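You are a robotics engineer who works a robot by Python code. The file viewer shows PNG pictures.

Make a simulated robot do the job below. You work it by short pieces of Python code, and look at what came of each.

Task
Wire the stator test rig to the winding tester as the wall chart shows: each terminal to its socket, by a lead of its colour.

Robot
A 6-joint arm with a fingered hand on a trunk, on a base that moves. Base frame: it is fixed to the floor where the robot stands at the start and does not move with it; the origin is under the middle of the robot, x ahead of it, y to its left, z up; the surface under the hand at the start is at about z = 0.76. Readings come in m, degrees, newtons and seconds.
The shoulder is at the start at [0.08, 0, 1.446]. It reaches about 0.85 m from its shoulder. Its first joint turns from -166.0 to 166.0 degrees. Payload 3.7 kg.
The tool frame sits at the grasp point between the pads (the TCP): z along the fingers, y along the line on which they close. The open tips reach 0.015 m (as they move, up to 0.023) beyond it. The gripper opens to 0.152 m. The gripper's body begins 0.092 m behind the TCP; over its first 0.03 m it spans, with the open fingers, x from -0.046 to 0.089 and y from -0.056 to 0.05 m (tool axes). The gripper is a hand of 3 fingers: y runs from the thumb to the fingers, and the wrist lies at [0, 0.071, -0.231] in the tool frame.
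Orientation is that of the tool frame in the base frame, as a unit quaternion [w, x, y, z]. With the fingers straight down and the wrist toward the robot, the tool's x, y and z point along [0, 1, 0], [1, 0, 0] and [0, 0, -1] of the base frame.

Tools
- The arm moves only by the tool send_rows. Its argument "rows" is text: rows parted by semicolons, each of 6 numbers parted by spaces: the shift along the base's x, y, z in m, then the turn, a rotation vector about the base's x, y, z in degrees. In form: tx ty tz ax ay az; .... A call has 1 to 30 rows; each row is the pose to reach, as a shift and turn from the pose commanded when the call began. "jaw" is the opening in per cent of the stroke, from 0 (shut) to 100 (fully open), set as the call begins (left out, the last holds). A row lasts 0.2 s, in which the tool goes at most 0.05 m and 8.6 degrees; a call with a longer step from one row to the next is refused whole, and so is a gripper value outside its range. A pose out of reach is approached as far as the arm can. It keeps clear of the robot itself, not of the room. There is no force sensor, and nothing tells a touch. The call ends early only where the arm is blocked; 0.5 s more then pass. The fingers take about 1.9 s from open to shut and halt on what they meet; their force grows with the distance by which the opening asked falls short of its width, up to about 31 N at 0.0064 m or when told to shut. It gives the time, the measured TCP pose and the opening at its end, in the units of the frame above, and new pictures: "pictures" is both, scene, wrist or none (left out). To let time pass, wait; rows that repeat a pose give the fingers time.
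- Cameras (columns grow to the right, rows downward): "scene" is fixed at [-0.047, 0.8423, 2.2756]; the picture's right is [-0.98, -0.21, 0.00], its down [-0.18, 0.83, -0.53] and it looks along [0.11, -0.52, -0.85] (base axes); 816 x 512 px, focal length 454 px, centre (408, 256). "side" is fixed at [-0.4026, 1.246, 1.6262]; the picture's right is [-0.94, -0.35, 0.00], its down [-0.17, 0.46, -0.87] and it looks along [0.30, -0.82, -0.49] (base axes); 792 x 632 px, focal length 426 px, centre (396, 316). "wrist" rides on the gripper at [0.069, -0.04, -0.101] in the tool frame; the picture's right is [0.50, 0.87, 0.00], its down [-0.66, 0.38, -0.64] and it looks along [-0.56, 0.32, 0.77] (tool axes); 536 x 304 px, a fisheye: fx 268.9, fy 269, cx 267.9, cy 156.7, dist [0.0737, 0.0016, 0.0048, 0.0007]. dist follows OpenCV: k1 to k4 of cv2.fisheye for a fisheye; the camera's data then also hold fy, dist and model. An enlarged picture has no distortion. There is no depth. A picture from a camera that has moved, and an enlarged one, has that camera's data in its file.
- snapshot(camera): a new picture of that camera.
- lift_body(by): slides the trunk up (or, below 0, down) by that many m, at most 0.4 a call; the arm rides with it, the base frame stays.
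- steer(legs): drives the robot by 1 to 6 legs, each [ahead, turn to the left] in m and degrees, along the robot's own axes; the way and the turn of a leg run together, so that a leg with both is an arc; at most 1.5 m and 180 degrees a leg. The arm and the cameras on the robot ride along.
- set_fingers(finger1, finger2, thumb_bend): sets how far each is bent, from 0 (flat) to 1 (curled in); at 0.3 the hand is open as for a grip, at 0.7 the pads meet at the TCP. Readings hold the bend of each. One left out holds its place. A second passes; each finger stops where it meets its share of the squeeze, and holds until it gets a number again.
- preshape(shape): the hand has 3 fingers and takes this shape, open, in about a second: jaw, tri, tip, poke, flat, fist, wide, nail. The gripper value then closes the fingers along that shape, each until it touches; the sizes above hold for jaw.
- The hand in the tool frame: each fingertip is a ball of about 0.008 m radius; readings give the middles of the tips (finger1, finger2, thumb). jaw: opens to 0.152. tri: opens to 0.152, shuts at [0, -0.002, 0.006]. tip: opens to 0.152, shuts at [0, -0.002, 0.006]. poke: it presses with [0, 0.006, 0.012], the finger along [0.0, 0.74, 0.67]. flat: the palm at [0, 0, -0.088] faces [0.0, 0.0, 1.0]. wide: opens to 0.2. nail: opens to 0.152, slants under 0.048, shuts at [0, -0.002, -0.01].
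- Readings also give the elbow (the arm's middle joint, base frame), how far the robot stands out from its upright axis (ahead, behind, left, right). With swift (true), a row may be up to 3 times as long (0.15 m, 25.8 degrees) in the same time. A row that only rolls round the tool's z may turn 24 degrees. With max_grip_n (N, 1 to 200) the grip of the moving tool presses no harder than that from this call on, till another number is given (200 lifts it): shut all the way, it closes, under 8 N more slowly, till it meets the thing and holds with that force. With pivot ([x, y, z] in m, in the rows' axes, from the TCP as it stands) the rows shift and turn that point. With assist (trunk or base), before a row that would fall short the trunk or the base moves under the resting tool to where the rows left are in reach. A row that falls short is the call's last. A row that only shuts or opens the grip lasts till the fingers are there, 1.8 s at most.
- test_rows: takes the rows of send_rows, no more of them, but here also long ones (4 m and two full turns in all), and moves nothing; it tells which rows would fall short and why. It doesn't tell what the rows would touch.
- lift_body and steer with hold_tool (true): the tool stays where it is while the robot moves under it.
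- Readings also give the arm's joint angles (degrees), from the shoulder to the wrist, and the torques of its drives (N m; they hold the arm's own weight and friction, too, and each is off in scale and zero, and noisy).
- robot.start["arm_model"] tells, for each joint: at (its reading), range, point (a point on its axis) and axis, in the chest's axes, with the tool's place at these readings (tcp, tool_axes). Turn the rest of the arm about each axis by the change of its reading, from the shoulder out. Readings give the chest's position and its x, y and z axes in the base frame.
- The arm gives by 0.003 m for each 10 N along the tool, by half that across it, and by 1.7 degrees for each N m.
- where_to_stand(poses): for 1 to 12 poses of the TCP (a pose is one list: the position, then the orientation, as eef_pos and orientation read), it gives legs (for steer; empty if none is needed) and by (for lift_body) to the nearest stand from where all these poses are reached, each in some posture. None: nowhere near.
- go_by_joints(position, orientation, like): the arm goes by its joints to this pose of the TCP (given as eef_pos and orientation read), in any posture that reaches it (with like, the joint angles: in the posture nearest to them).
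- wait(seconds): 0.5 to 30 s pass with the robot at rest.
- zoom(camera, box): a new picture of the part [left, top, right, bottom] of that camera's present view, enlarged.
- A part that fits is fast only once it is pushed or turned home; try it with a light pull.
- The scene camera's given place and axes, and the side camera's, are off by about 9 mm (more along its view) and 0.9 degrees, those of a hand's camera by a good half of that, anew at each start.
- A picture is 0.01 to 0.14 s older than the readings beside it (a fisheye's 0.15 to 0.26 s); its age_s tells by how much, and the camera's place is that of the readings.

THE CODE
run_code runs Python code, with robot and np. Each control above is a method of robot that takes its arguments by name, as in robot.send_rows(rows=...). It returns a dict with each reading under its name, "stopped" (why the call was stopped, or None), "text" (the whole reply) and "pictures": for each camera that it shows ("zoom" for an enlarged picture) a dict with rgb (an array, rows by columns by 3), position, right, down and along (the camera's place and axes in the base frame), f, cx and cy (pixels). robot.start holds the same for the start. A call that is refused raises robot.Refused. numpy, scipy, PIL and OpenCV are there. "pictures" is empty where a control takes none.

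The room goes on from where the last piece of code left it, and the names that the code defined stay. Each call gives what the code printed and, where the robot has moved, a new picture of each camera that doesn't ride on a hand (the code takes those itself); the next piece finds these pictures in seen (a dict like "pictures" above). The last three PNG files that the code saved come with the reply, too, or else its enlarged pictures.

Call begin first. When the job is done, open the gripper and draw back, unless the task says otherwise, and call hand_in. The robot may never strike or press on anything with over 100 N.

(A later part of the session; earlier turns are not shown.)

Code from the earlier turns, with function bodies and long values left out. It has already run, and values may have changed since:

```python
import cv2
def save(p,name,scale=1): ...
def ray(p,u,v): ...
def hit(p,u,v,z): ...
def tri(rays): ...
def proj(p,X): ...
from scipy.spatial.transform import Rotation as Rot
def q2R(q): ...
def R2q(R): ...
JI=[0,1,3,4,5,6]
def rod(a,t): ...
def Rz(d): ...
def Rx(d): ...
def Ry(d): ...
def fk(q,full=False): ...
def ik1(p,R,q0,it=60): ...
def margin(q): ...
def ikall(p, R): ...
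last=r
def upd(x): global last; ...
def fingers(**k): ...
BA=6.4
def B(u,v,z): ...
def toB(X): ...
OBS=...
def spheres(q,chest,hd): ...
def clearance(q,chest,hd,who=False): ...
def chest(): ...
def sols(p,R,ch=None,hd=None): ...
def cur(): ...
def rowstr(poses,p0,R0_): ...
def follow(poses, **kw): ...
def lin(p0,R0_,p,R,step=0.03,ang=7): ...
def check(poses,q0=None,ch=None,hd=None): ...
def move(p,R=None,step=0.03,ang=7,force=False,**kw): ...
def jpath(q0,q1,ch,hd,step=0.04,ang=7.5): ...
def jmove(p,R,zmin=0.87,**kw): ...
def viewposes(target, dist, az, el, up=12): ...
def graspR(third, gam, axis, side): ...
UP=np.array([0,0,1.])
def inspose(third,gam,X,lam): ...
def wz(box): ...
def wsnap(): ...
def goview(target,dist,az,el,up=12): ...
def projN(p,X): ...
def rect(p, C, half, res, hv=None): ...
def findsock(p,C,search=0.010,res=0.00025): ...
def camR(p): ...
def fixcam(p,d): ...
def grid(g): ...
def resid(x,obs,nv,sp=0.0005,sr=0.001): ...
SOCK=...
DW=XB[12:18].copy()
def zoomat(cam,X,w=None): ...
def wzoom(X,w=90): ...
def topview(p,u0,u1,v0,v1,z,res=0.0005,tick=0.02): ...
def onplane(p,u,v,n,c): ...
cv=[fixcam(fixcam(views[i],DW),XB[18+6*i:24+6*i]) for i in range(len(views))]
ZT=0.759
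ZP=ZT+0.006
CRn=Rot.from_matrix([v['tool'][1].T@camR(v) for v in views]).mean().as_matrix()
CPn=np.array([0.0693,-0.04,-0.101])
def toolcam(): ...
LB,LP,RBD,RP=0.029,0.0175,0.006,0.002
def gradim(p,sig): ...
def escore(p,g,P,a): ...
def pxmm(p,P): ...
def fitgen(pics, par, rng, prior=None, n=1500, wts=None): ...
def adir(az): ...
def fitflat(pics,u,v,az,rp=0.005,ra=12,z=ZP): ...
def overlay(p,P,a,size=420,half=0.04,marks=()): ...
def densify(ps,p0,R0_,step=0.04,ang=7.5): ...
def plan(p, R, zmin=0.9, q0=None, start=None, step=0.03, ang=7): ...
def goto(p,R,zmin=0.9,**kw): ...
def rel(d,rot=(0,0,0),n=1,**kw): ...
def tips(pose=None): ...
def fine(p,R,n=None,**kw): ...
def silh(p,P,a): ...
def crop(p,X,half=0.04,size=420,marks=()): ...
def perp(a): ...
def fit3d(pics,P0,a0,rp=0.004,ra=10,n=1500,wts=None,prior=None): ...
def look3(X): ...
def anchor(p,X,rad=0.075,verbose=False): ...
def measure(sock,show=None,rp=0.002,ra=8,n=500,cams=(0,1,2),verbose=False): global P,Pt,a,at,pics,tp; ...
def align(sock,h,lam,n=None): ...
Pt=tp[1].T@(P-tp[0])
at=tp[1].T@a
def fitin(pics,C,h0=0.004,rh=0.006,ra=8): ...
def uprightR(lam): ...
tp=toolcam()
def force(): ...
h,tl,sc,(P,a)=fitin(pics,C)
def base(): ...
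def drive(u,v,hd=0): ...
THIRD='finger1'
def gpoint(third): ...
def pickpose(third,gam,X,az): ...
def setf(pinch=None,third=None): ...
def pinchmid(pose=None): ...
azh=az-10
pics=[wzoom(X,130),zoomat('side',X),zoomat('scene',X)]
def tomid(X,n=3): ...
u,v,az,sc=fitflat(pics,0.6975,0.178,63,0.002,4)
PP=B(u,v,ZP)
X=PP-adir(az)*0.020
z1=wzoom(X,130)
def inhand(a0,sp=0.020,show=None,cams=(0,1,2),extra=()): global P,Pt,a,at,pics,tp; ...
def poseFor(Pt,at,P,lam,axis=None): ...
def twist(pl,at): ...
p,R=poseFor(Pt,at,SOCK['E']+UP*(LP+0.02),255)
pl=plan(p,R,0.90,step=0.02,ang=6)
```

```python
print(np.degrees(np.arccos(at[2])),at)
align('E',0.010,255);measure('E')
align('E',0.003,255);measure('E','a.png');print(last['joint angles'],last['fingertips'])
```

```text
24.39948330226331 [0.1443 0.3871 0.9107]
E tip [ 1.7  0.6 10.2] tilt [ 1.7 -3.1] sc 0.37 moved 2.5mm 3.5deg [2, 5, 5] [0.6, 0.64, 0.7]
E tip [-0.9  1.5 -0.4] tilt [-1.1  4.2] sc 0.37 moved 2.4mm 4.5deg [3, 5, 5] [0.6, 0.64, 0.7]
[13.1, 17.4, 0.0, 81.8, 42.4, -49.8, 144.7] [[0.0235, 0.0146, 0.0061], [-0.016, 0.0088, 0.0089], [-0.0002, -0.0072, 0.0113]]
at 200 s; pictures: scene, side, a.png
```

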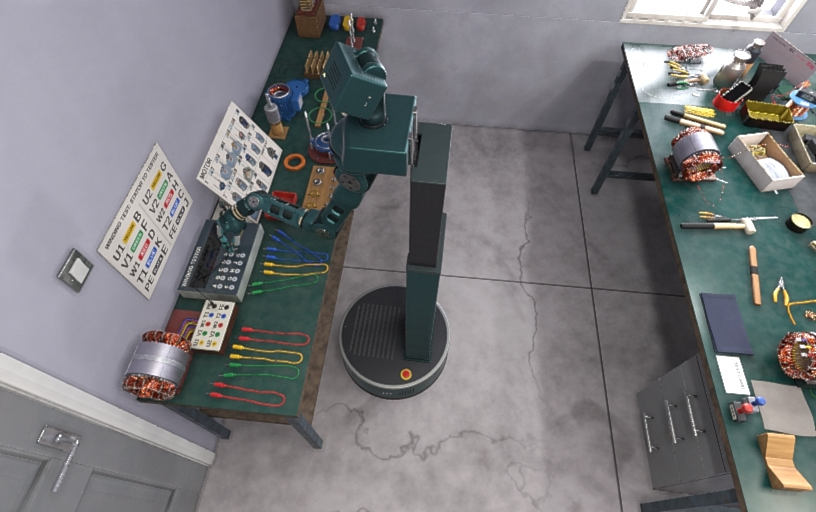

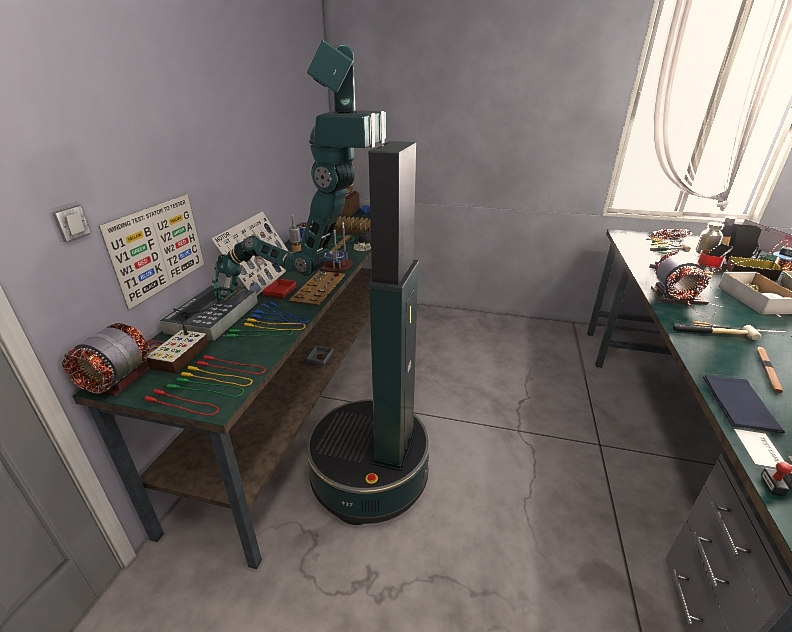

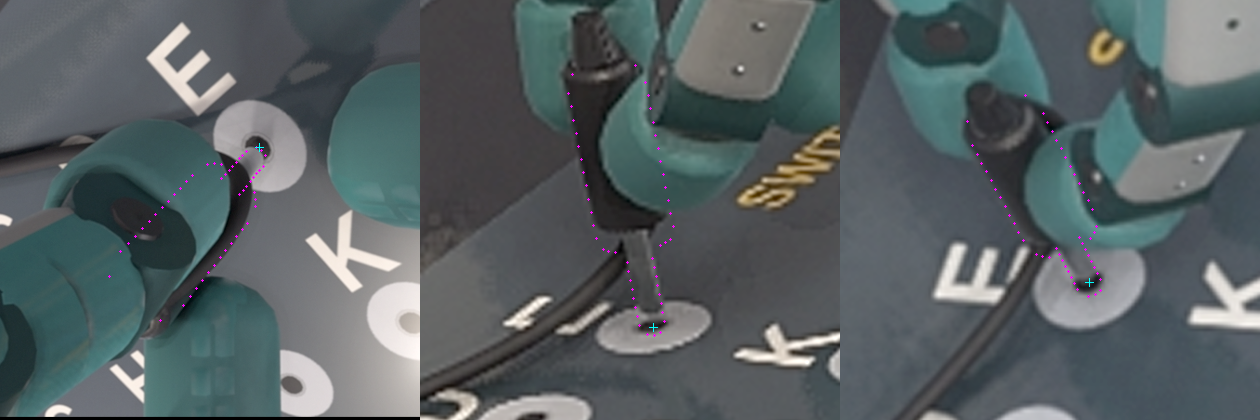

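```python
def unov(p,P,a,x,y,size=420,half=0.035):
    c=projN(p,P-a*0.005);k=size/(2*half*1000*pxmm(p,P));return (np.array([x,y])-size/2)/k+c
C=SOCK['E']
tipX,e=tri([ray(p,*unov(p,P,a,*xy)) for p,xy in zip(pics,[(253,154),(650-420,310),(1083-840,273)])]);print(toB(tipX-C)*1000,np.array(e)*1000)
topX,e=tri([ray(p,*unov(p,P,a,*xy)) for p,xy in zip(pics[1:],[(587-420,18),(980-840,93)])]);print(toB(topX-C)*1000,np.array(e)*1000)
a0=tipX-topX;print(np.linalg.norm(a0));a0/=np.linalg.norm(a0);print(np.degrees(toB(a0)))
P0=tipX-a0*(LP-0.002)
P1,a1,sc=fit3d(pics,P0,a0,0.0008,3,300);print(toB(P1+a1*LP-C)*1000,np.degrees(toB(a1)),sc)
save(np.hstack([overlay(p,P1,a1,marks=[C],half=0.035) for p in pics]),'a.png')
```

```text
[ 0.0164 -0.0558  2.9621] [0.094  0.1688 0.196 ]
[-0.8244  0.1164 57.7581] [0.0594 0.0594]
0.0548026556051055
[  0.879   -0.18   -57.2888]
[ 0.1381 -1.1666  0.6107] [  0.9713  -0.9475 -57.2797] 0.3548947313036347
at 200 s; pictures: a.png
```

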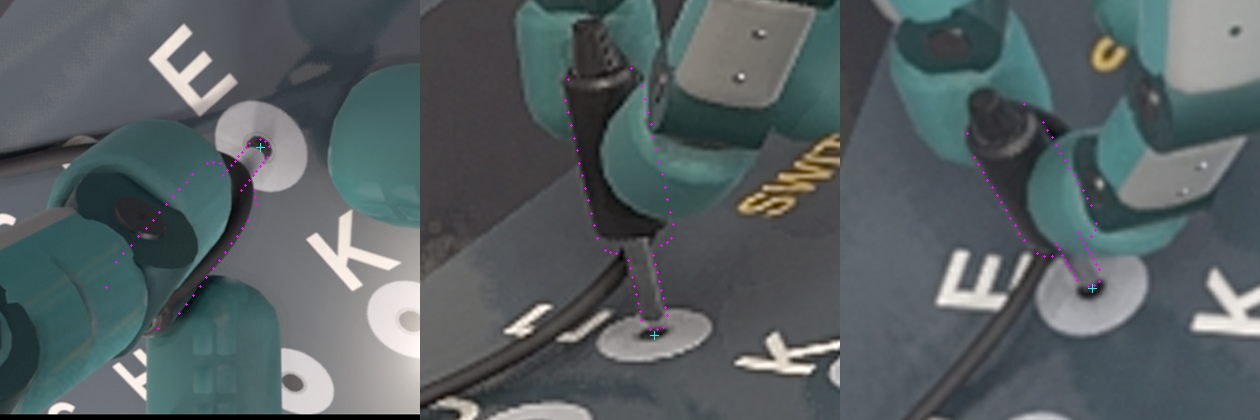

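```python
def silh(p,P,a):
    o=np.array(p['position']);w=P-o;n=np.cross(a,w);n/=np.linalg.norm(n);m=np.cross(n,a)
    if m@w<0: m=-m
    sg=-1 if a@w>0 else 1;sn=np.array([1,-1.]);O=np.outer
    s1=np.repeat(np.linspace(-LB+0.003,-0.0015,10),2);e1=np.tile(sn,10);s2=np.repeat(np.linspace(0.005,LP-0.0015,8),2);e2=np.tile(sn,8)
    t3=np.radians([-58,-45,-32,32,45,58]);t4=np.radians([-55,55]);t5=np.radians([-35,0,35])
    X=np.r_[P+O(s1,a)+O(e1*RBD,n),P+O(s2,a)+O(e2*RP,n),P+0.0057*(O(np.sin(t3),n)+sg*O(np.cos(t3),m)),P-a*LB+0.0057*(O(np.sin(t4),n)-sg*O(np.cos(t4),m)),P+a*LP+0.0016*(O(np.sin(t5),n)+sg*O(np.cos(t5),m))]
    N=np.r_[O(e1,n),O(e2,n),O(np.ones(6),a),O(np.ones(2),-a),O(np.ones(3),a)];W=np.r_[np.ones(20),np.ones(16)*1.3,np.ones(6)*2,np.ones(2)*0.7,np.ones(3)*2]
    uv=projN(p,X);nn=projN(p,X+0.001*N)-uv;nn/=np.linalg.norm(nn,axis=1)[:,None]
    return uv,nn,W
ims=[];z0=toolcam()[0][2]
for dz in [0.007,0.004,0.004]:
    rel([0,0,-dz],n=3);upd(robot.wait(seconds=0.5));t_=toolcam();print(round((t_[0][2]-z0)*1000,1),last['joint torques'],last['fingertips'][1:])
    ims.append(overlay(zoomat('side',C),C,-UP,330,0.035))
ims.append(overlay(anchor(wzoom(C+UP*0.01,130),C),C,-UP,330,0.035))
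save(np.hstack(ims),'a.png')
```

```text
-7.1 [0.8, 14.21, -0.11, 7.22, 0.82, 0.56, 0.08] [[-0.016, 0.0088, 0.0089], [-0.0002, -0.0072, 0.0113]]
-8.4 [0.74, 12.3, -0.1, 6.04, 0.5, 0.37, 0.04] [[-0.016, 0.0088, 0.0089], [-0.0002, -0.0072, 0.0113]]
-13.4 [0.59, 13.26, -0.13, 6.65, 0.75, 0.45, 0.07] [[-0.0148, 0.0074, 0.0083], [0.0004, -0.0031, 0.0104]]
at 204 s; pictures: scene, side, a.png
```

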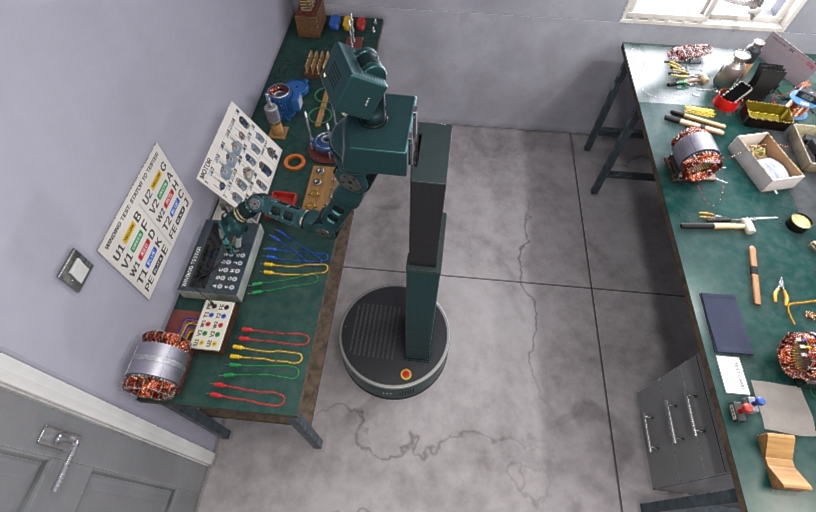

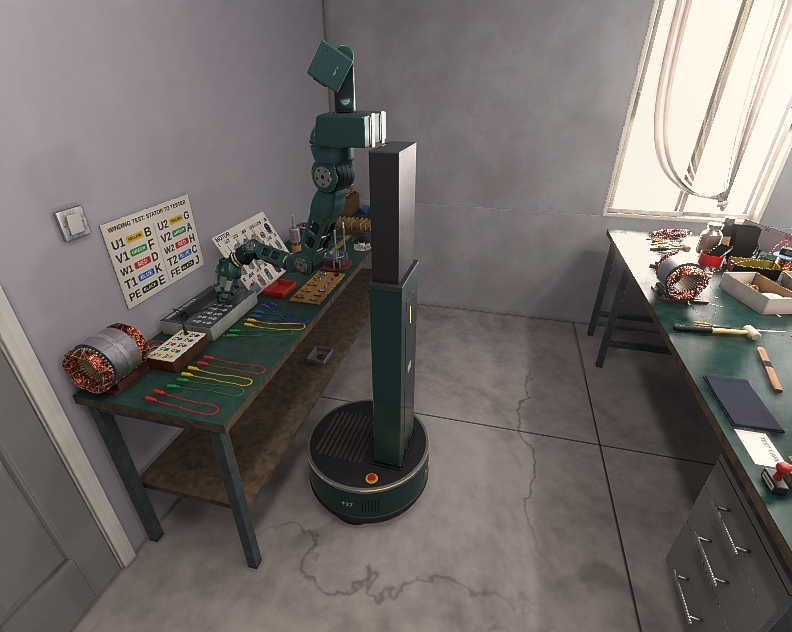

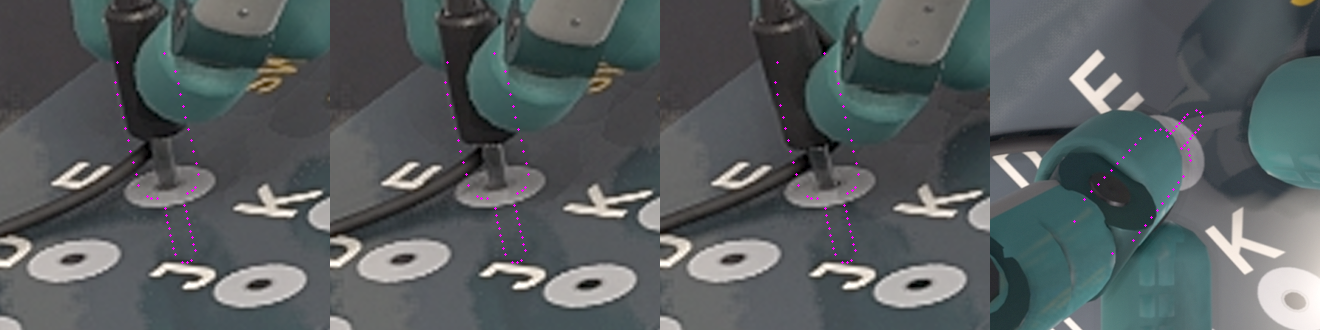

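```python
x=setf(0.6,0.6);upd(robot.wait(seconds=0.5));print(last['bend'])
pics=[anchor(p,C) for p in [wzoom(C+UP*0.02,130),zoomat('side',C),zoomat('scene',C)]]
h,tl,sc,(P,a)=fitin(pics,C,0.009,0.005);print(h,tl,sc)
save(np.hstack([overlay(p,P,a,marks=[C],half=0.04) for p in pics]),'a.png')
```

```text
[0.6, 0.6, 0.6]
0.006886838752277613 [ 2.8574 -0.0585] 0.326721504985552
at 206 s; pictures: scene, side, a.png
```

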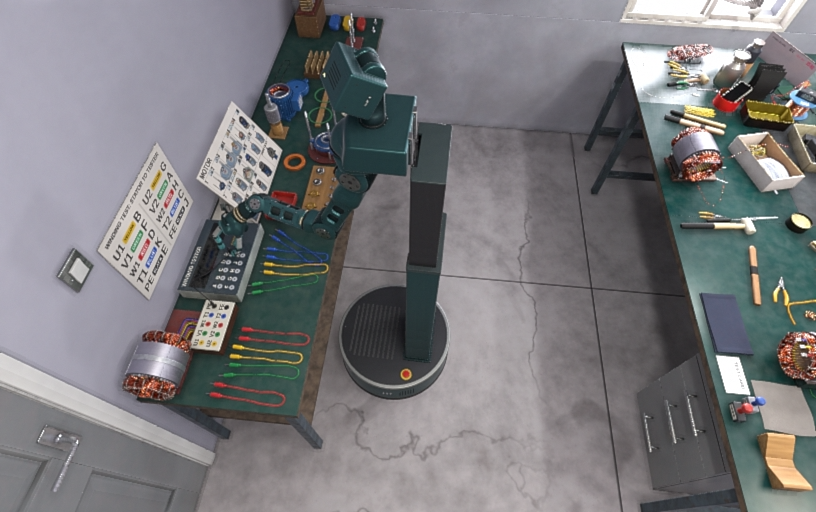

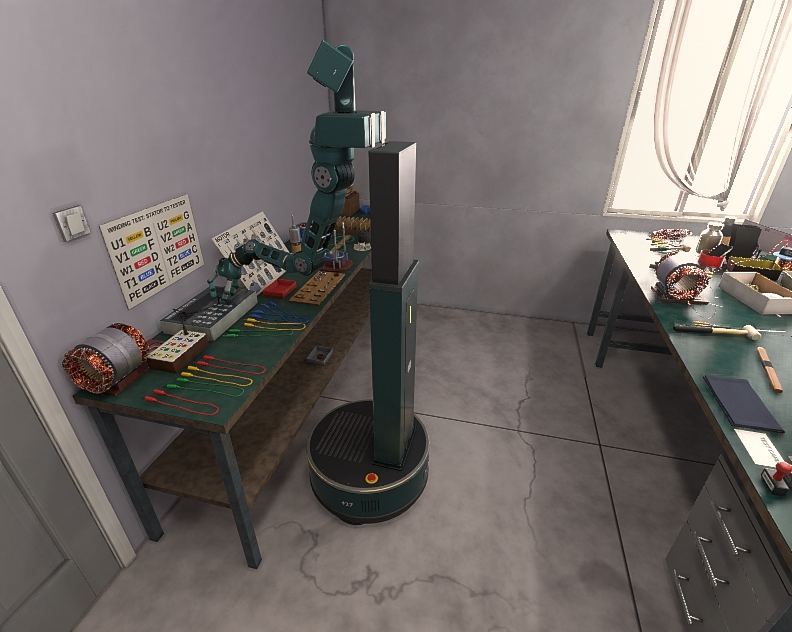

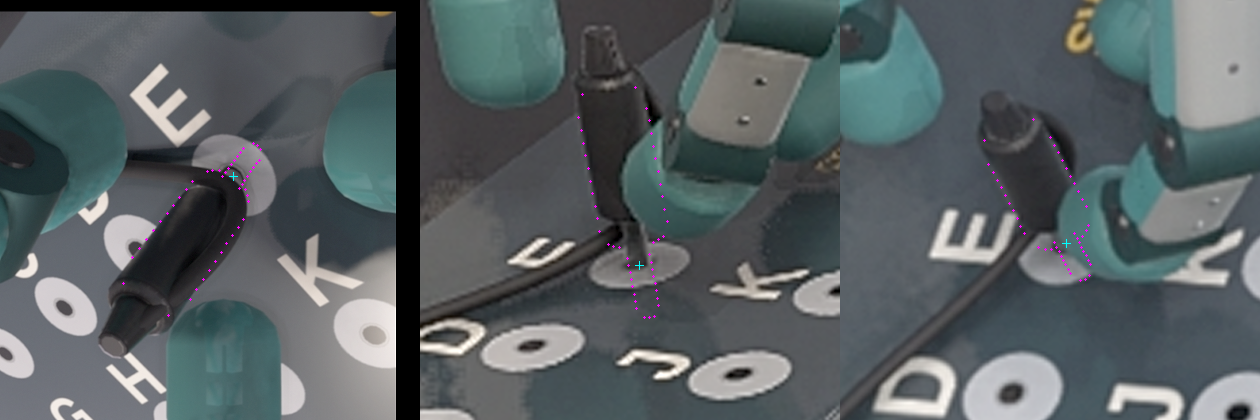

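```python
R=uprightR(247);p=C+UP*(0.011+0.024+0.006);print(sols(p,R),check(lin(*cur(),p,R)))
rel([0,0,0.008]);upd(robot.wait(seconds=0.5));fine(p,R,n=7);upd(robot.wait(seconds=0.5))
pics=[anchor(p,C) for p in [wzoom(C+UP*0.02,130),zoomat('side',C),zoomat('scene',C)]]
def toolanch(pw):
    # tool position from an anchored wrist picture
    Rc=camR(pw)@Rot.from_rotvec(DW[3:]).as_matrix().T;R=Rc@CRn.T;return np.array(pw['position'])-Rc@DW[:3]-R@CPn,R
print(toB(toolcam()[0]-C)*1000,toB(toolanch(pics[0])[0]-C)*1000,pics[0]['anch'])
h,tl,sc,(P,a)=fitin(pics,C,0.011,0.002,6);print(h,tl,sc)
save(np.hstack([overlay(p,P,a,marks=[C],half=0.04) for p in pics]),'a.png')
```

```text
[array([  0.8192,  29.2229,   0.    ,  71.4362,   6.9461, -61.2217, 169.3485])] {'ok': np.True_, 'margin': np.float64(2.7), 'clear': (0.0571751946050922, 'poster3', 1), 'jump': 12, 'q': array([  0.8,  29.2,   0. ,  71.4,   6.9, -61.2, 169.3])}
[ 1.0273  1.2461 41.8185] [ 1.4681  1.5696 41.8185] 3
0.013546928490243793 [2.0389 0.8321] 0.3079590280963523
at 210 s; pictures: scene, side, a.png
```

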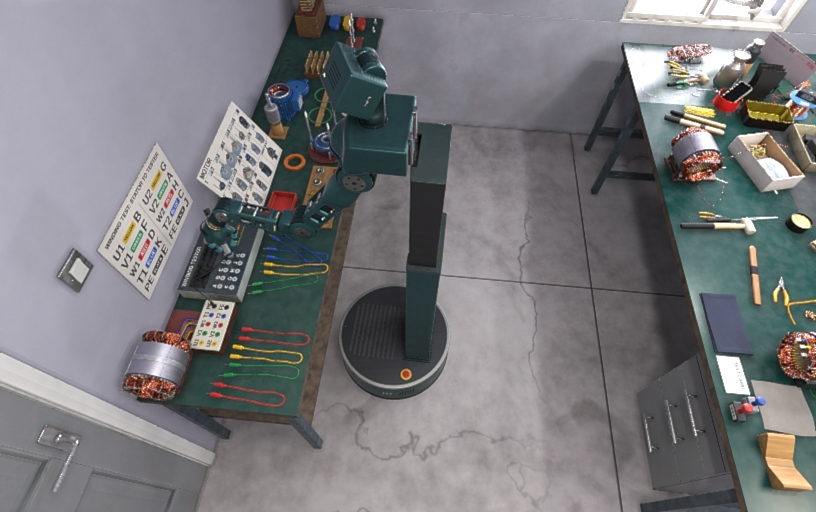

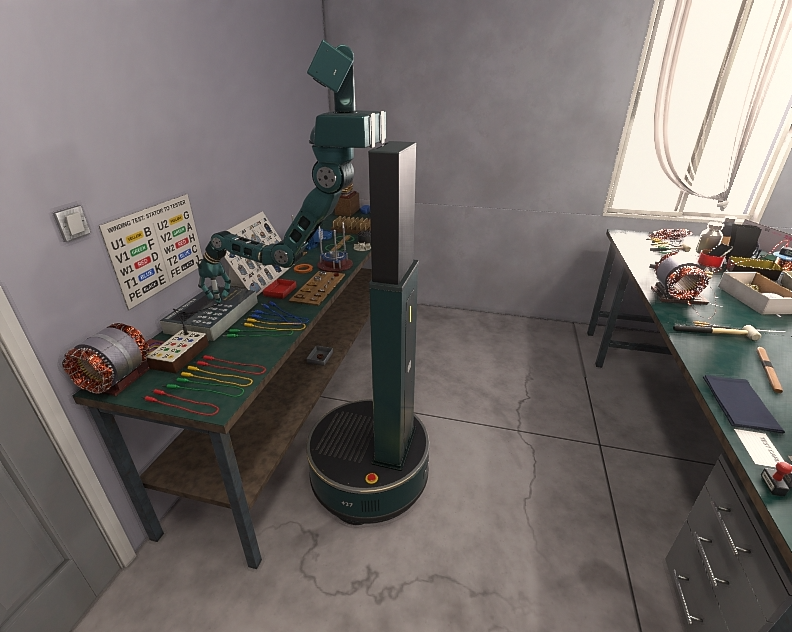

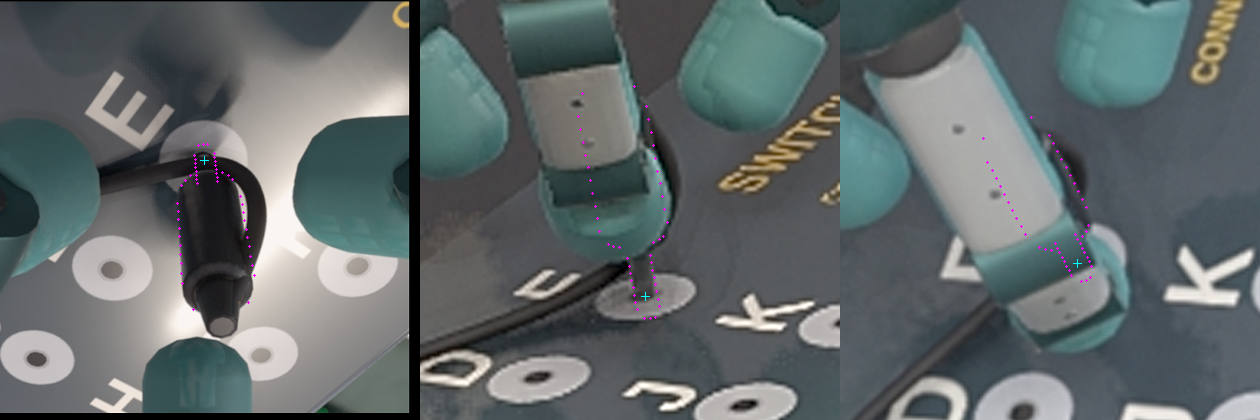

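```python
R=uprightR(302);p=C+UP*(0.012+0.023+0.006);print(check(lin(*cur(),p,R)))
fine(p,R,n=9)
def centre(C,h,tol=0.0005,off=(0,0)):
    for i in range(3):
        upd(robot.wait(seconds=0.5));pw=anchor(wzoom(C+UP*0.012,150),C);t=toolanch(pw)[0];d=C+UP*h+B(off[0],off[1],0)-t
        if np.linalg.norm(d[:2])<tol and abs(d[2])<0.0015: break
        rel(d*np.array([0.8,0.8,0.6]))
    print('centre',(toB(d)*1000).round(1),pw['anch']);return pw
pw=centre(C,0.041)
x=rel([0,0,0],jaw=0,max_grip_n=30);upd(robot.wait(seconds=0.5));print(last['bend'],last['fingertips'],last['gripper_width'],last['joint torques'])
ims=[overlay(pw,C,-UP,330,0.035)]
for i,dz in enumerate([0.0,0.004,0.004]):
    rel([0,0,-dz],n=2);upd(robot.wait(seconds=0.5));t_=toolcam();print((toB(t_[0]-C)*1000).round(1),last['joint torques'])
    ims.append(overlay(zoomat('side',C),C,-UP,330,0.035))
save(np.hstack(ims),'a.png')
```

```text
{'ok': np.True_, 'margin': np.float64(11.2), 'clear': (0.06643470261901453, 'wall', 1), 'jump': 9, 'q': array([  6.8,  38.5,   0. ,  54.5,  38. , -79.9, 107.1])}
centre [-0.4 -0.3 -0.2] 2
[0.69, 0.68, 0.69] [[0.0087, 0.0056, 0.0046], [-0.0113, 0.0061, 0.006], [0.0001, -0.0091, 0.0043]] 0.0062 [1.28, 20.46, -0.08, 6.96, 0.77, 0.27, 0.05]
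[-1.7 -0.2 40.2] [1.2, 20.58, -0.08, 7.05, 0.75, 0.28, 0.03]
[-0.8 -1.2 39.3] [1.31, 17.14, -0.15, 5.55, 0.35, 0.21, 0.04]
[ 0.4  0.5 36.6] [1.3, 16.44, -0.09, 5.27, 0.3, 0.22, 0.03]
at 221 s; pictures: scene, side, a.png
```

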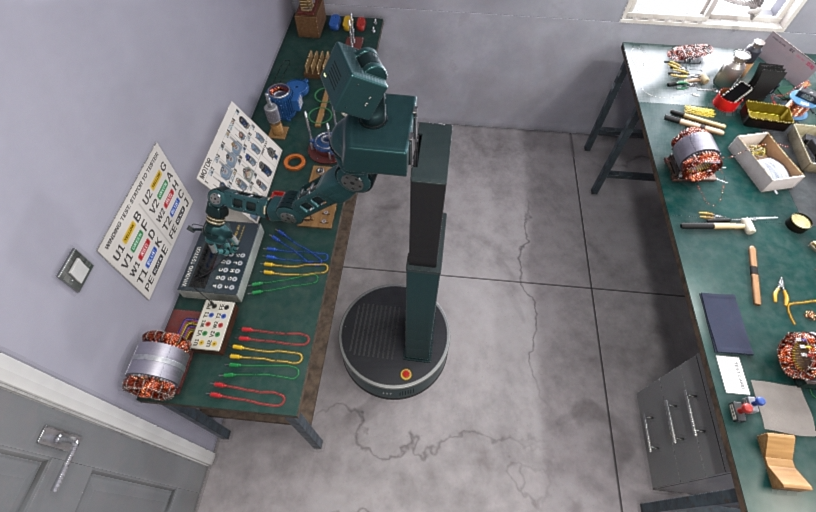

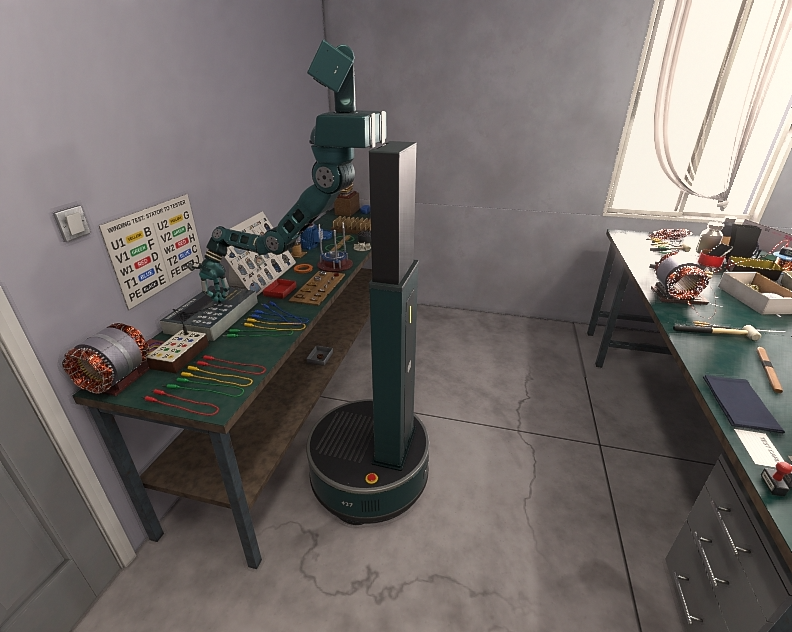

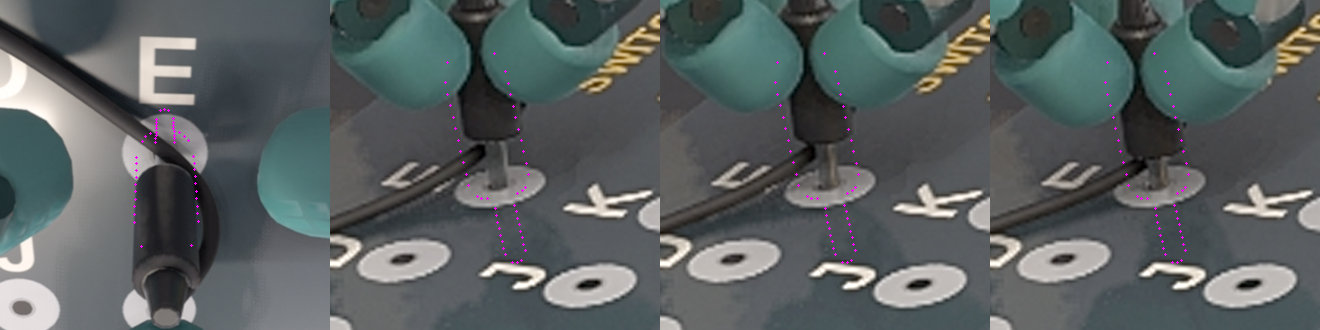

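```python
rel([0,0,-0.002]);rel([0,0,0.004]);rel([0,0,0],jaw=25);rel([0,0,0.05],n=4);upd(robot.wait(seconds=0.5))
pics=[zoomat('side',C+B(0,0.08,0.03)),zoomat('scene',C+B(0,0.08,0.03))]
save(pics[0],'a.png');save(pics[1],'b.png');pw=wzoom(C+UP*0.02,130);save(pw,'c.png')
```

```text
at 225 s; pictures: scene, side, a.png, b.png, c.png
```

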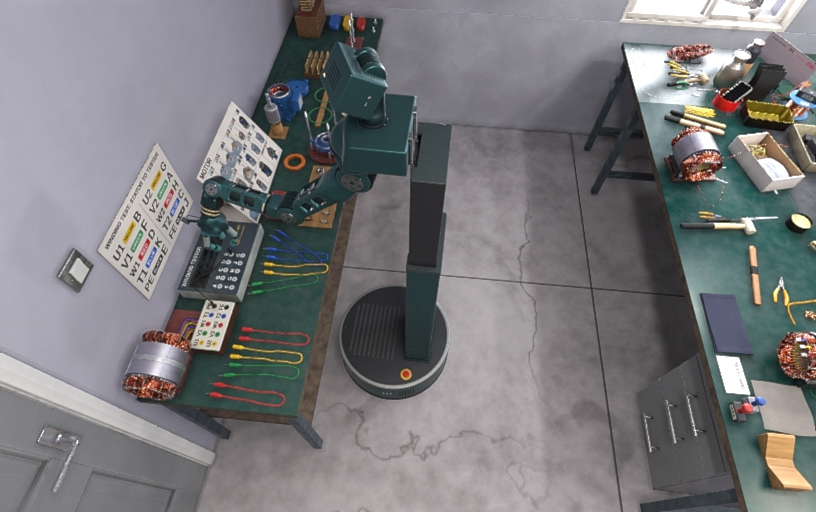

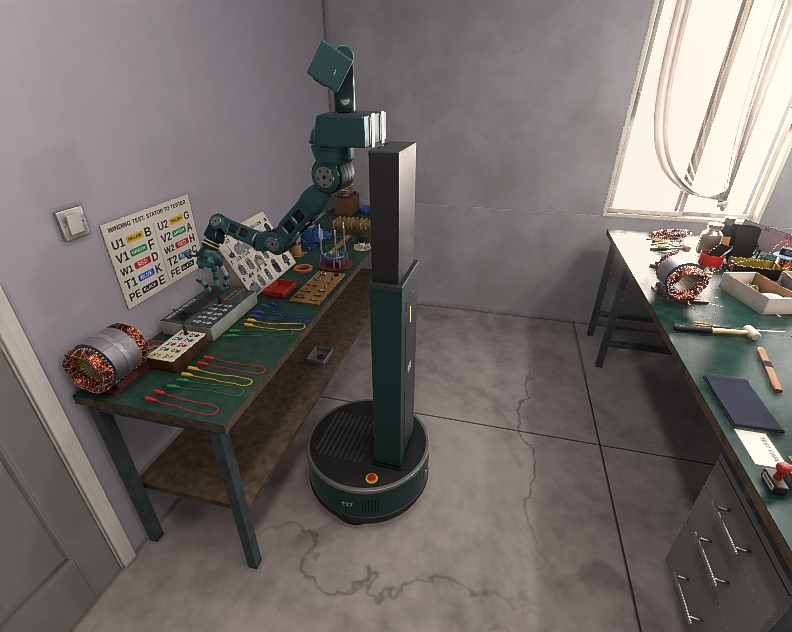

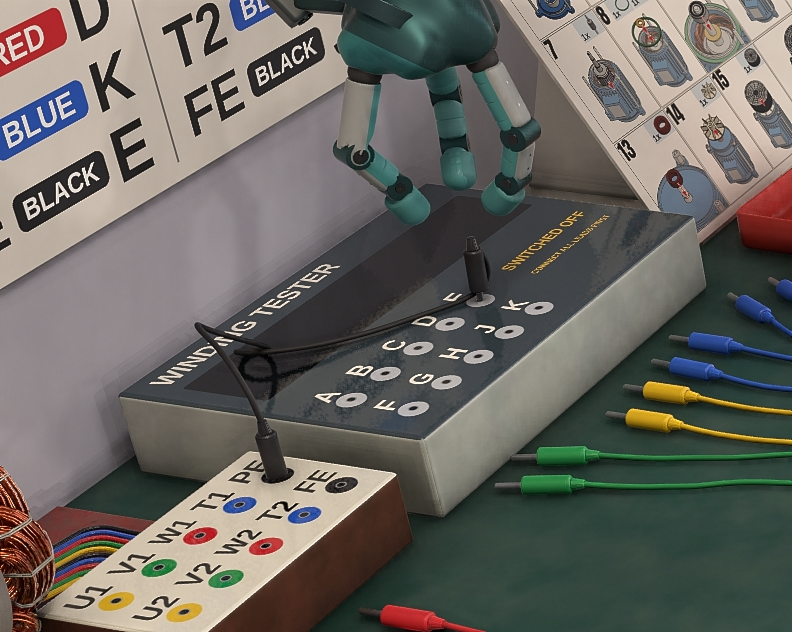

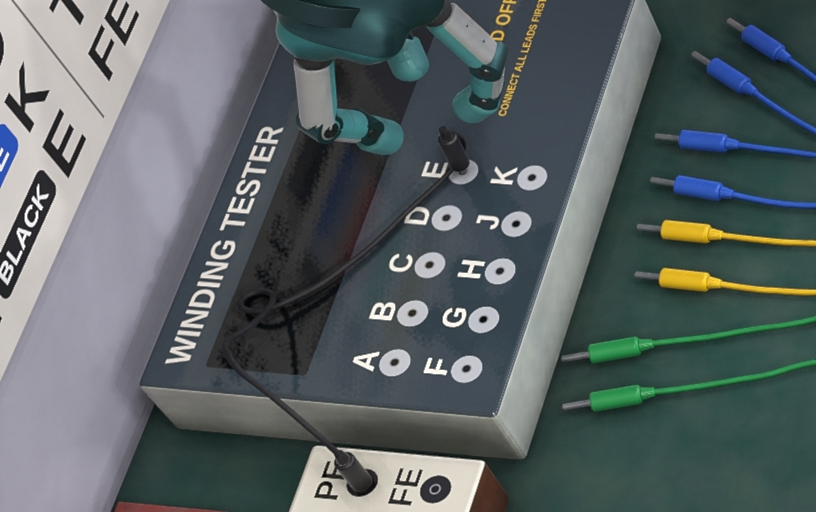

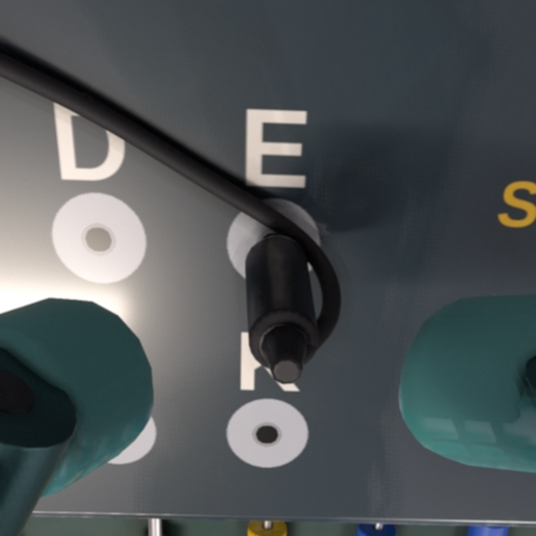

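```python
R=uprightR(302)
rel([0,0,0],jaw=0,max_grip_n=10)
fine(C+B(-0.005,0.043,0.075),R);fine(C+B(-0.005,0.043,0.022),R);upd(robot.wait(seconds=0.5));fine(C+B(-0.005,0.043,0.0165),R)
rel(B(0.048,-0.02,0),n=8);upd(robot.wait(seconds=0.5));print(toB(toolcam()[0]-C)*1000,last['joint torques'])
rel(B(-0.004,0.003,0.002));rel([0,0,0.06],n=4)
rel([0,0,0],jaw=25)
fine(C+UP*0.08,R);fine(C+UP*0.038,R)
pw=centre(C,0.036);save(overlay(pw,C,-UP,500,0.045),'a.png')
```

```text
!! None ['out of reach, approached as far as the arm can: row 8 (row 8: the arm is stretched; short by 0.007 m and 0.0 degrees)']
[36.6635 26.5565 18.7279] [0.83, 21.7, -0.13, 6.18, 0.75, 0.16, 0.06]
centre [ 0.5 -0.5  0.2] 1
at 242 s; pictures: scene, side, a.png
```

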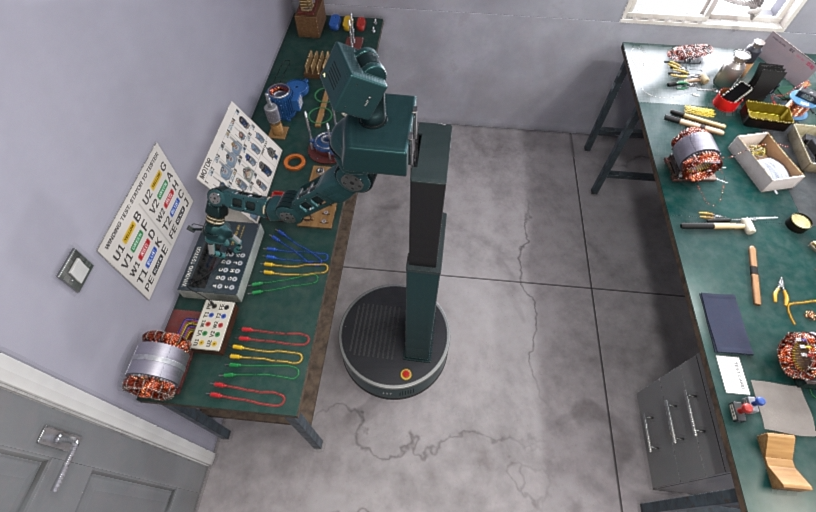

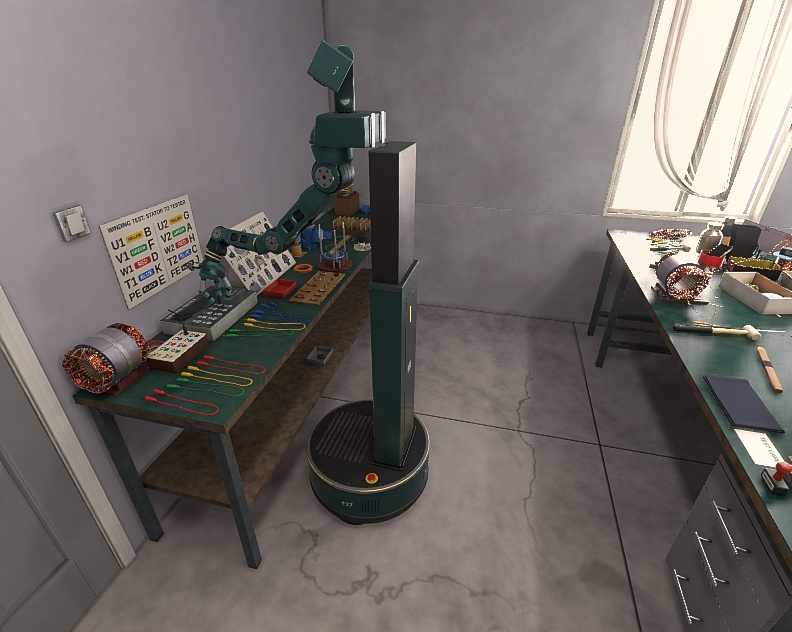

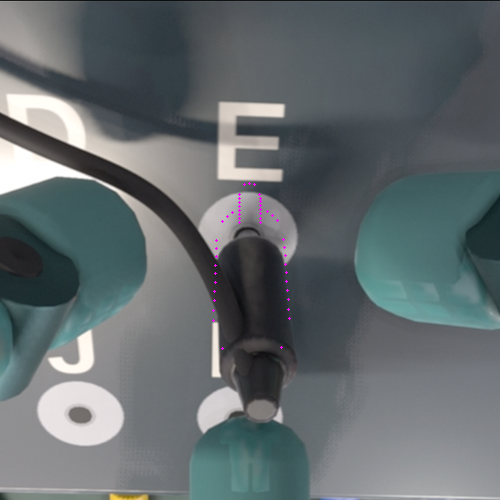

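```python
def fz(t0):
    J,t=force();j=J[[1,2],2];return float(j@(t0-t)[[1,2]]/(j@j))
def pushhome(C,fmax=25,pull=True,grip=30):
    rel([0,0,0],jaw=0,max_grip_n=grip);upd(robot.wait(seconds=0.5));print('grip',last['bend'],last['gripper_width'],last['fingertips'])
    t0=force()[1];p0=np.mean([toolcam()[0],cur()[0]],0);cmd=0;log=[];lat=np.zeros(3)
    while cmd<0.036:
        dz=0.004 if cmd<0.012 else 0.003;d=np.zeros(3)
        if cmd>=0.008: d=B(-0.0003,0,0)
        rel(d+[0,0,-dz],n=2);cmd+=dz;lat+=d;F=fz(t0);e=toB(np.mean([toolcam()[0],cur()[0]],0)-p0)*1000;log.append((round(cmd*1000),round(F),e.round(1).tolist()))
        if F>fmax: break
    print(log)
    drop=-e[2]/1000-F*0.00007
    rel(-lat+[0,0,cmd-drop],n=4);upd(robot.wait(seconds=0.5));F1=fz(t0);z1=np.mean([toolcam()[0],cur()[0]],0)[2]
    if pull:
        rel([0,0,0.004],n=2);upd(robot.wait(seconds=0.5));F2=fz(t0);z2=np.mean([toolcam()[0],cur()[0]],0)[2];rel([0,0,-0.004],n=2)
        print('drop %.1f, unloaded F %.1f z %.1f; pull F %.1f rise %.1f'%(drop*1000,F1,(z1-p0[2])*1000,F2,(z2-z1)*1000))
def seated(C,show):
    upd(robot.wait(seconds=0.5));pics=[anchor(p,C) for p in [wzoom(C+UP*0.015,130),zoomat('side',C),zoomat('scene',C)]]
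    save(np.hstack([overlay(p,C,-UP,360,0.035) for p in pics]),show)
pushhome(C)
rel([0,0,0],jaw=22);rel([0,0,0.02],n=2);seated(C,'a.png')
```

```text
grip [0.69, 0.68, 0.7] 0.0054 [[0.0103, 0.0066, 0.005], [-0.0112, 0.007, 0.0056], [0.0, -0.0067, 0.0045]]
[(4, 6, [0.6, -0.2, 0.1]), (8, 13, [0.9, -0.7, -1.4]), (12, 20, [0.7, -0.2, -1.8]), (15, 22, [0.6, 0.4, -3.5]), (18, 21, [0.8, -0.4, -9.3]), (21, 23, [0.7, 1.0, -9.6]), (24, 31, [0.9, 0.6, -9.5])]
drop 7.3, unloaded F -3.0 z -7.7; pull F -9.0 rise 0.4
at 255 s; pictures: scene, side, a.png
```

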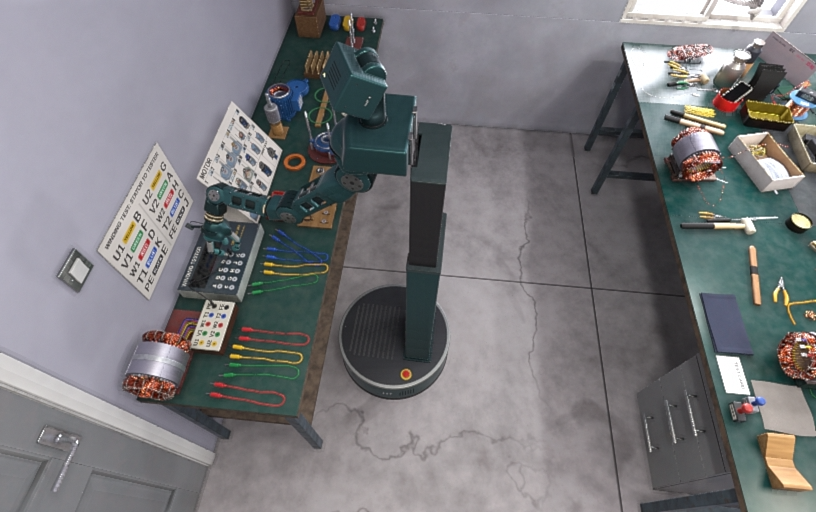

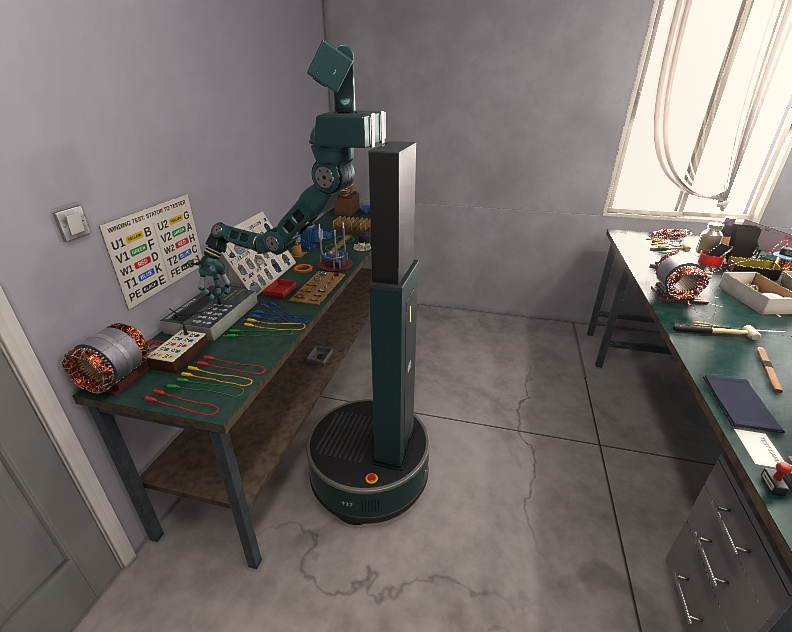

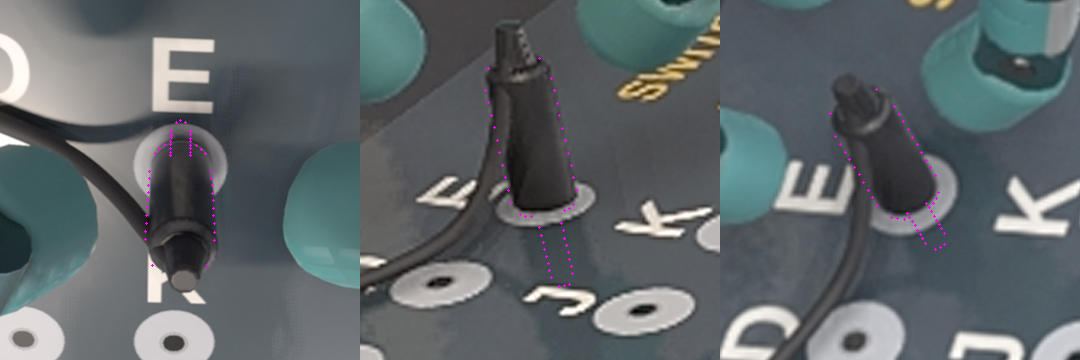

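```python
rel([0,0,0.07],n=4)
OBS['stator']=([0.80,0.345,0.7],[0.96,0.53,0.89]);OBS['stator2']=([0.825,0.345,0.7],[0.96,0.53,0.935])
def twistq(q0,q1,at):
    t=0;Rp=fk(q0)[1]
    for s_ in np.linspace(0,1,60)[1:]:
        R=fk(q0+(q1-q0)*s_)[1];t+=np.degrees(Rot.from_matrix(R@Rp.T).as_rotvec())@(R@at);Rp=R
    return t
a30=np.array([0,-0.5,0.866])
for zt in (1.32,1.24):
  ch=B(0.177,0,zt);print('trunk',zt)
  for dv in (-0.3,-0.2,-0.1,0,0.1,0.2,0.3,0.4):
    c=[q for q in sols(*pickpose('thumb',30,B(0.665,dv+0.2,0.77),0),ch+B(0,0.2,0),BA) if clearance(q,ch+B(0,0.2,0),BA)>0]
    q1=sols(*inspose('thumb',25,B(0.787,0.2,0.86),270),ch+B(0,0.2,0),BA)
    print(dv,[(q[JI].round().tolist(),round(twistq(q,q1[0],a30)) if q1 else None) for q in c])
  for dv in (-0.2,0,0.2):
    s=''
    for lam in (225,240,270,305):
        for g in (25,0):
            c=sols(*inspose('thumb',g,B(0.787,dv,0.86),lam),ch,BA);s+='%16s'%('-' if not c else '%d/%d/%d'%(c[0][3],c[0][5],c[0][6]))
    print('ins',dv,s)
save(zoomat('side',B(0.77,0.14,0.84),150),'a.png')
```

```text
trunk 1.32
-0.3 [([60.0, 20.0, 36.0, 116.0, -72.0, 49.0], -230)]
-0.2 [([49.0, 1.0, 63.0, 120.0, -60.0, 52.0], -233)]
-0.1 [([30.0, -10.0, 75.0, 136.0, -46.0, 39.0], -225), ([30.0, -10.0, 75.0, -44.0, 46.0, -141.0], 69)]
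0 []
0.1 [([-30.0, -10.0, 75.0, -136.0, -46.0, -39.0], 33), ([-30.0, -10.0, 75.0, 44.0, 46.0, 141.0], -261)]
0.2 [([-49.0, 1.0, 63.0, -120.0, -60.0, -52.0], 40)]
0.3 [([-60.0, 20.0, 36.0, -116.0, -72.0, -49.0], 37)]
0.4 []
ins -0.2       39/-95/-70               -      27/-85/-83               -               -     39/-80/-101               -     58/-68/-138
ins 0      65/-113/-52               -     61/-107/-67     18/-102/-55      51/-95/-96      49/-98/-88     33/-78/-127     66/-82/-121
ins 0.2      53/-111/-28               -     50/-107/-44               -      36/-93/-73               -               -      33/-82/-94
trunk 1.24
-0.3 [([60.0, 10.0, 71.0, 106.0, -63.0, 75.0], -243)]
-0.2 [([49.0, -5.0, 89.0, 108.0, -52.0, 74.0], -243), ([49.0, -5.0, 89.0, -72.0, 52.0, -106.0], 48)]
-0.1 [([30.0, -15.0, 98.0, 119.0, -34.0, 62.0], -235), ([30.0, -15.0, 98.0, -61.0, 34.0, -118.0], 57)]
0 []
0.1 [([-30.0, -15.0, 98.0, -119.0, -34.0, -62.0], 40), ([-30.0, -15.0, 98.0, 61.0, 34.0, 118.0], -252)]
0.2 [([-49.0, -5.0, 89.0, -108.0, -52.0, -74.0], 46), ([-49.0, -5.0, 89.0, 72.0, 52.0, 106.0], -242)]
0.3 [([-60.0, 10.0, 71.0, -106.0, -63.0, -75.0], 47)]
0.4 [([-67.0, 31.0, 37.0, -109.0, -73.0, -63.0], 41)]
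ins -0.2      55/-111/-74               -     49/-104/-88     34/-104/-81     31/-88/-114     56/-94/-112               -     70/-81/-145
ins 0                -               -               -               -    64/-109/-100     62/-109/-98     52/-95/-130     77/-94/-129
ins 0.2                -               -               -               -     54/-110/-78               -     36/-92/-109     52/-96/-106
at 256 s; pictures: scene, side, a.png
```

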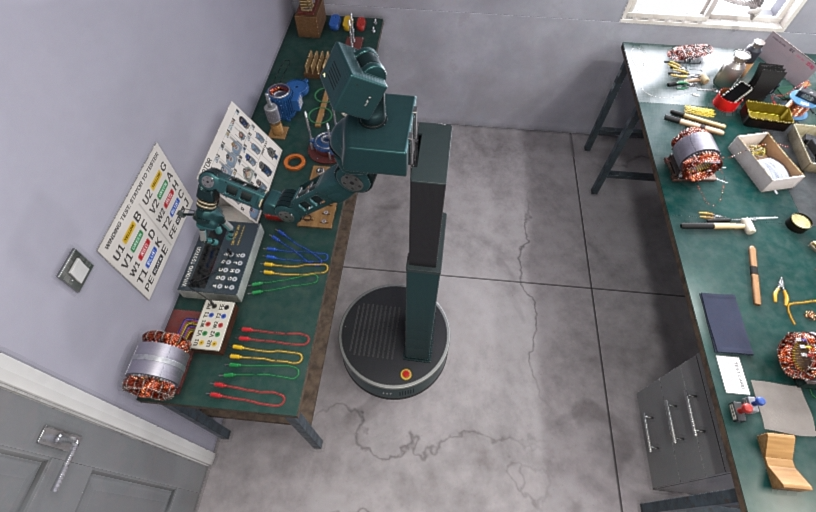

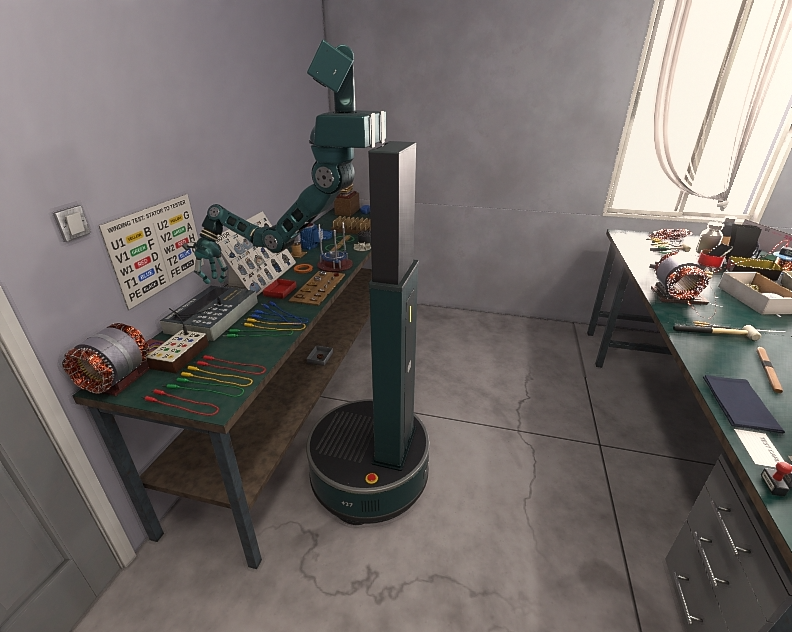

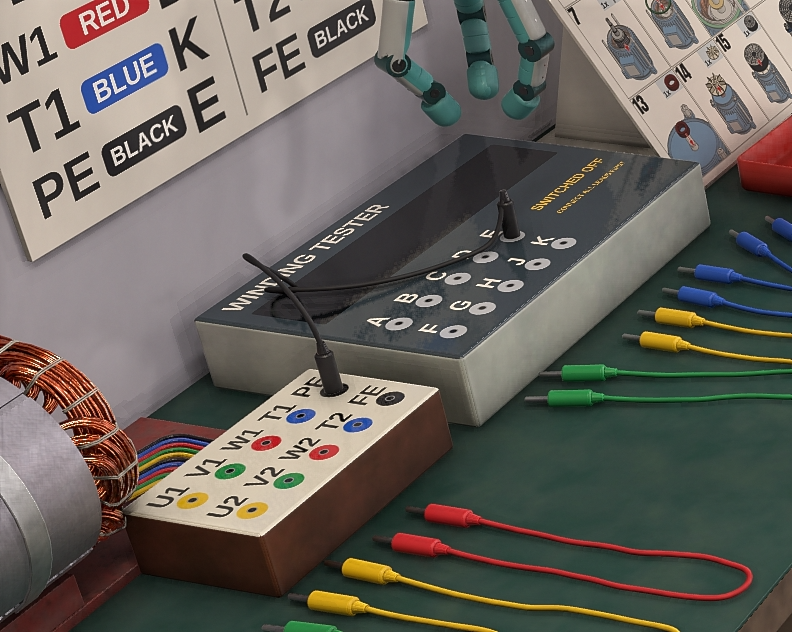

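```python
def drawpts(p,XS,col=(255,0,255)):
    im=p['rgb'].copy()
    for u in projN(p,np.array(XS)): cv2.circle(im,(int(round(u[0])),int(round(u[1]))),1,col,-1)
    return im
def ring(uc,zc,r_,v): return [B(uc+r_*np.cos(t),v,zc+r_*np.sin(t)) for t in np.linspace(0,2*np.pi,60)]
X=B(0.86,0.40,0.85);s1=zoomat('side',X);s2=zoomat('scene',X,150)
XS=ring(0.87,0.85,0.07,0.355)+ring(0.87,0.85,0.08,0.39)+ring(0.87,0.85,0.08,0.48)
save(np.hstack([drawpts(s1,XS)[60:572,100:700],drawpts(s2,XS)[:,150:700]]),'a.png')
save(np.hstack([drawpts(cv[i],XS) for i in (0,6)]),'b.png')
```

```text
at 256 s; pictures: a.png, b.png
```

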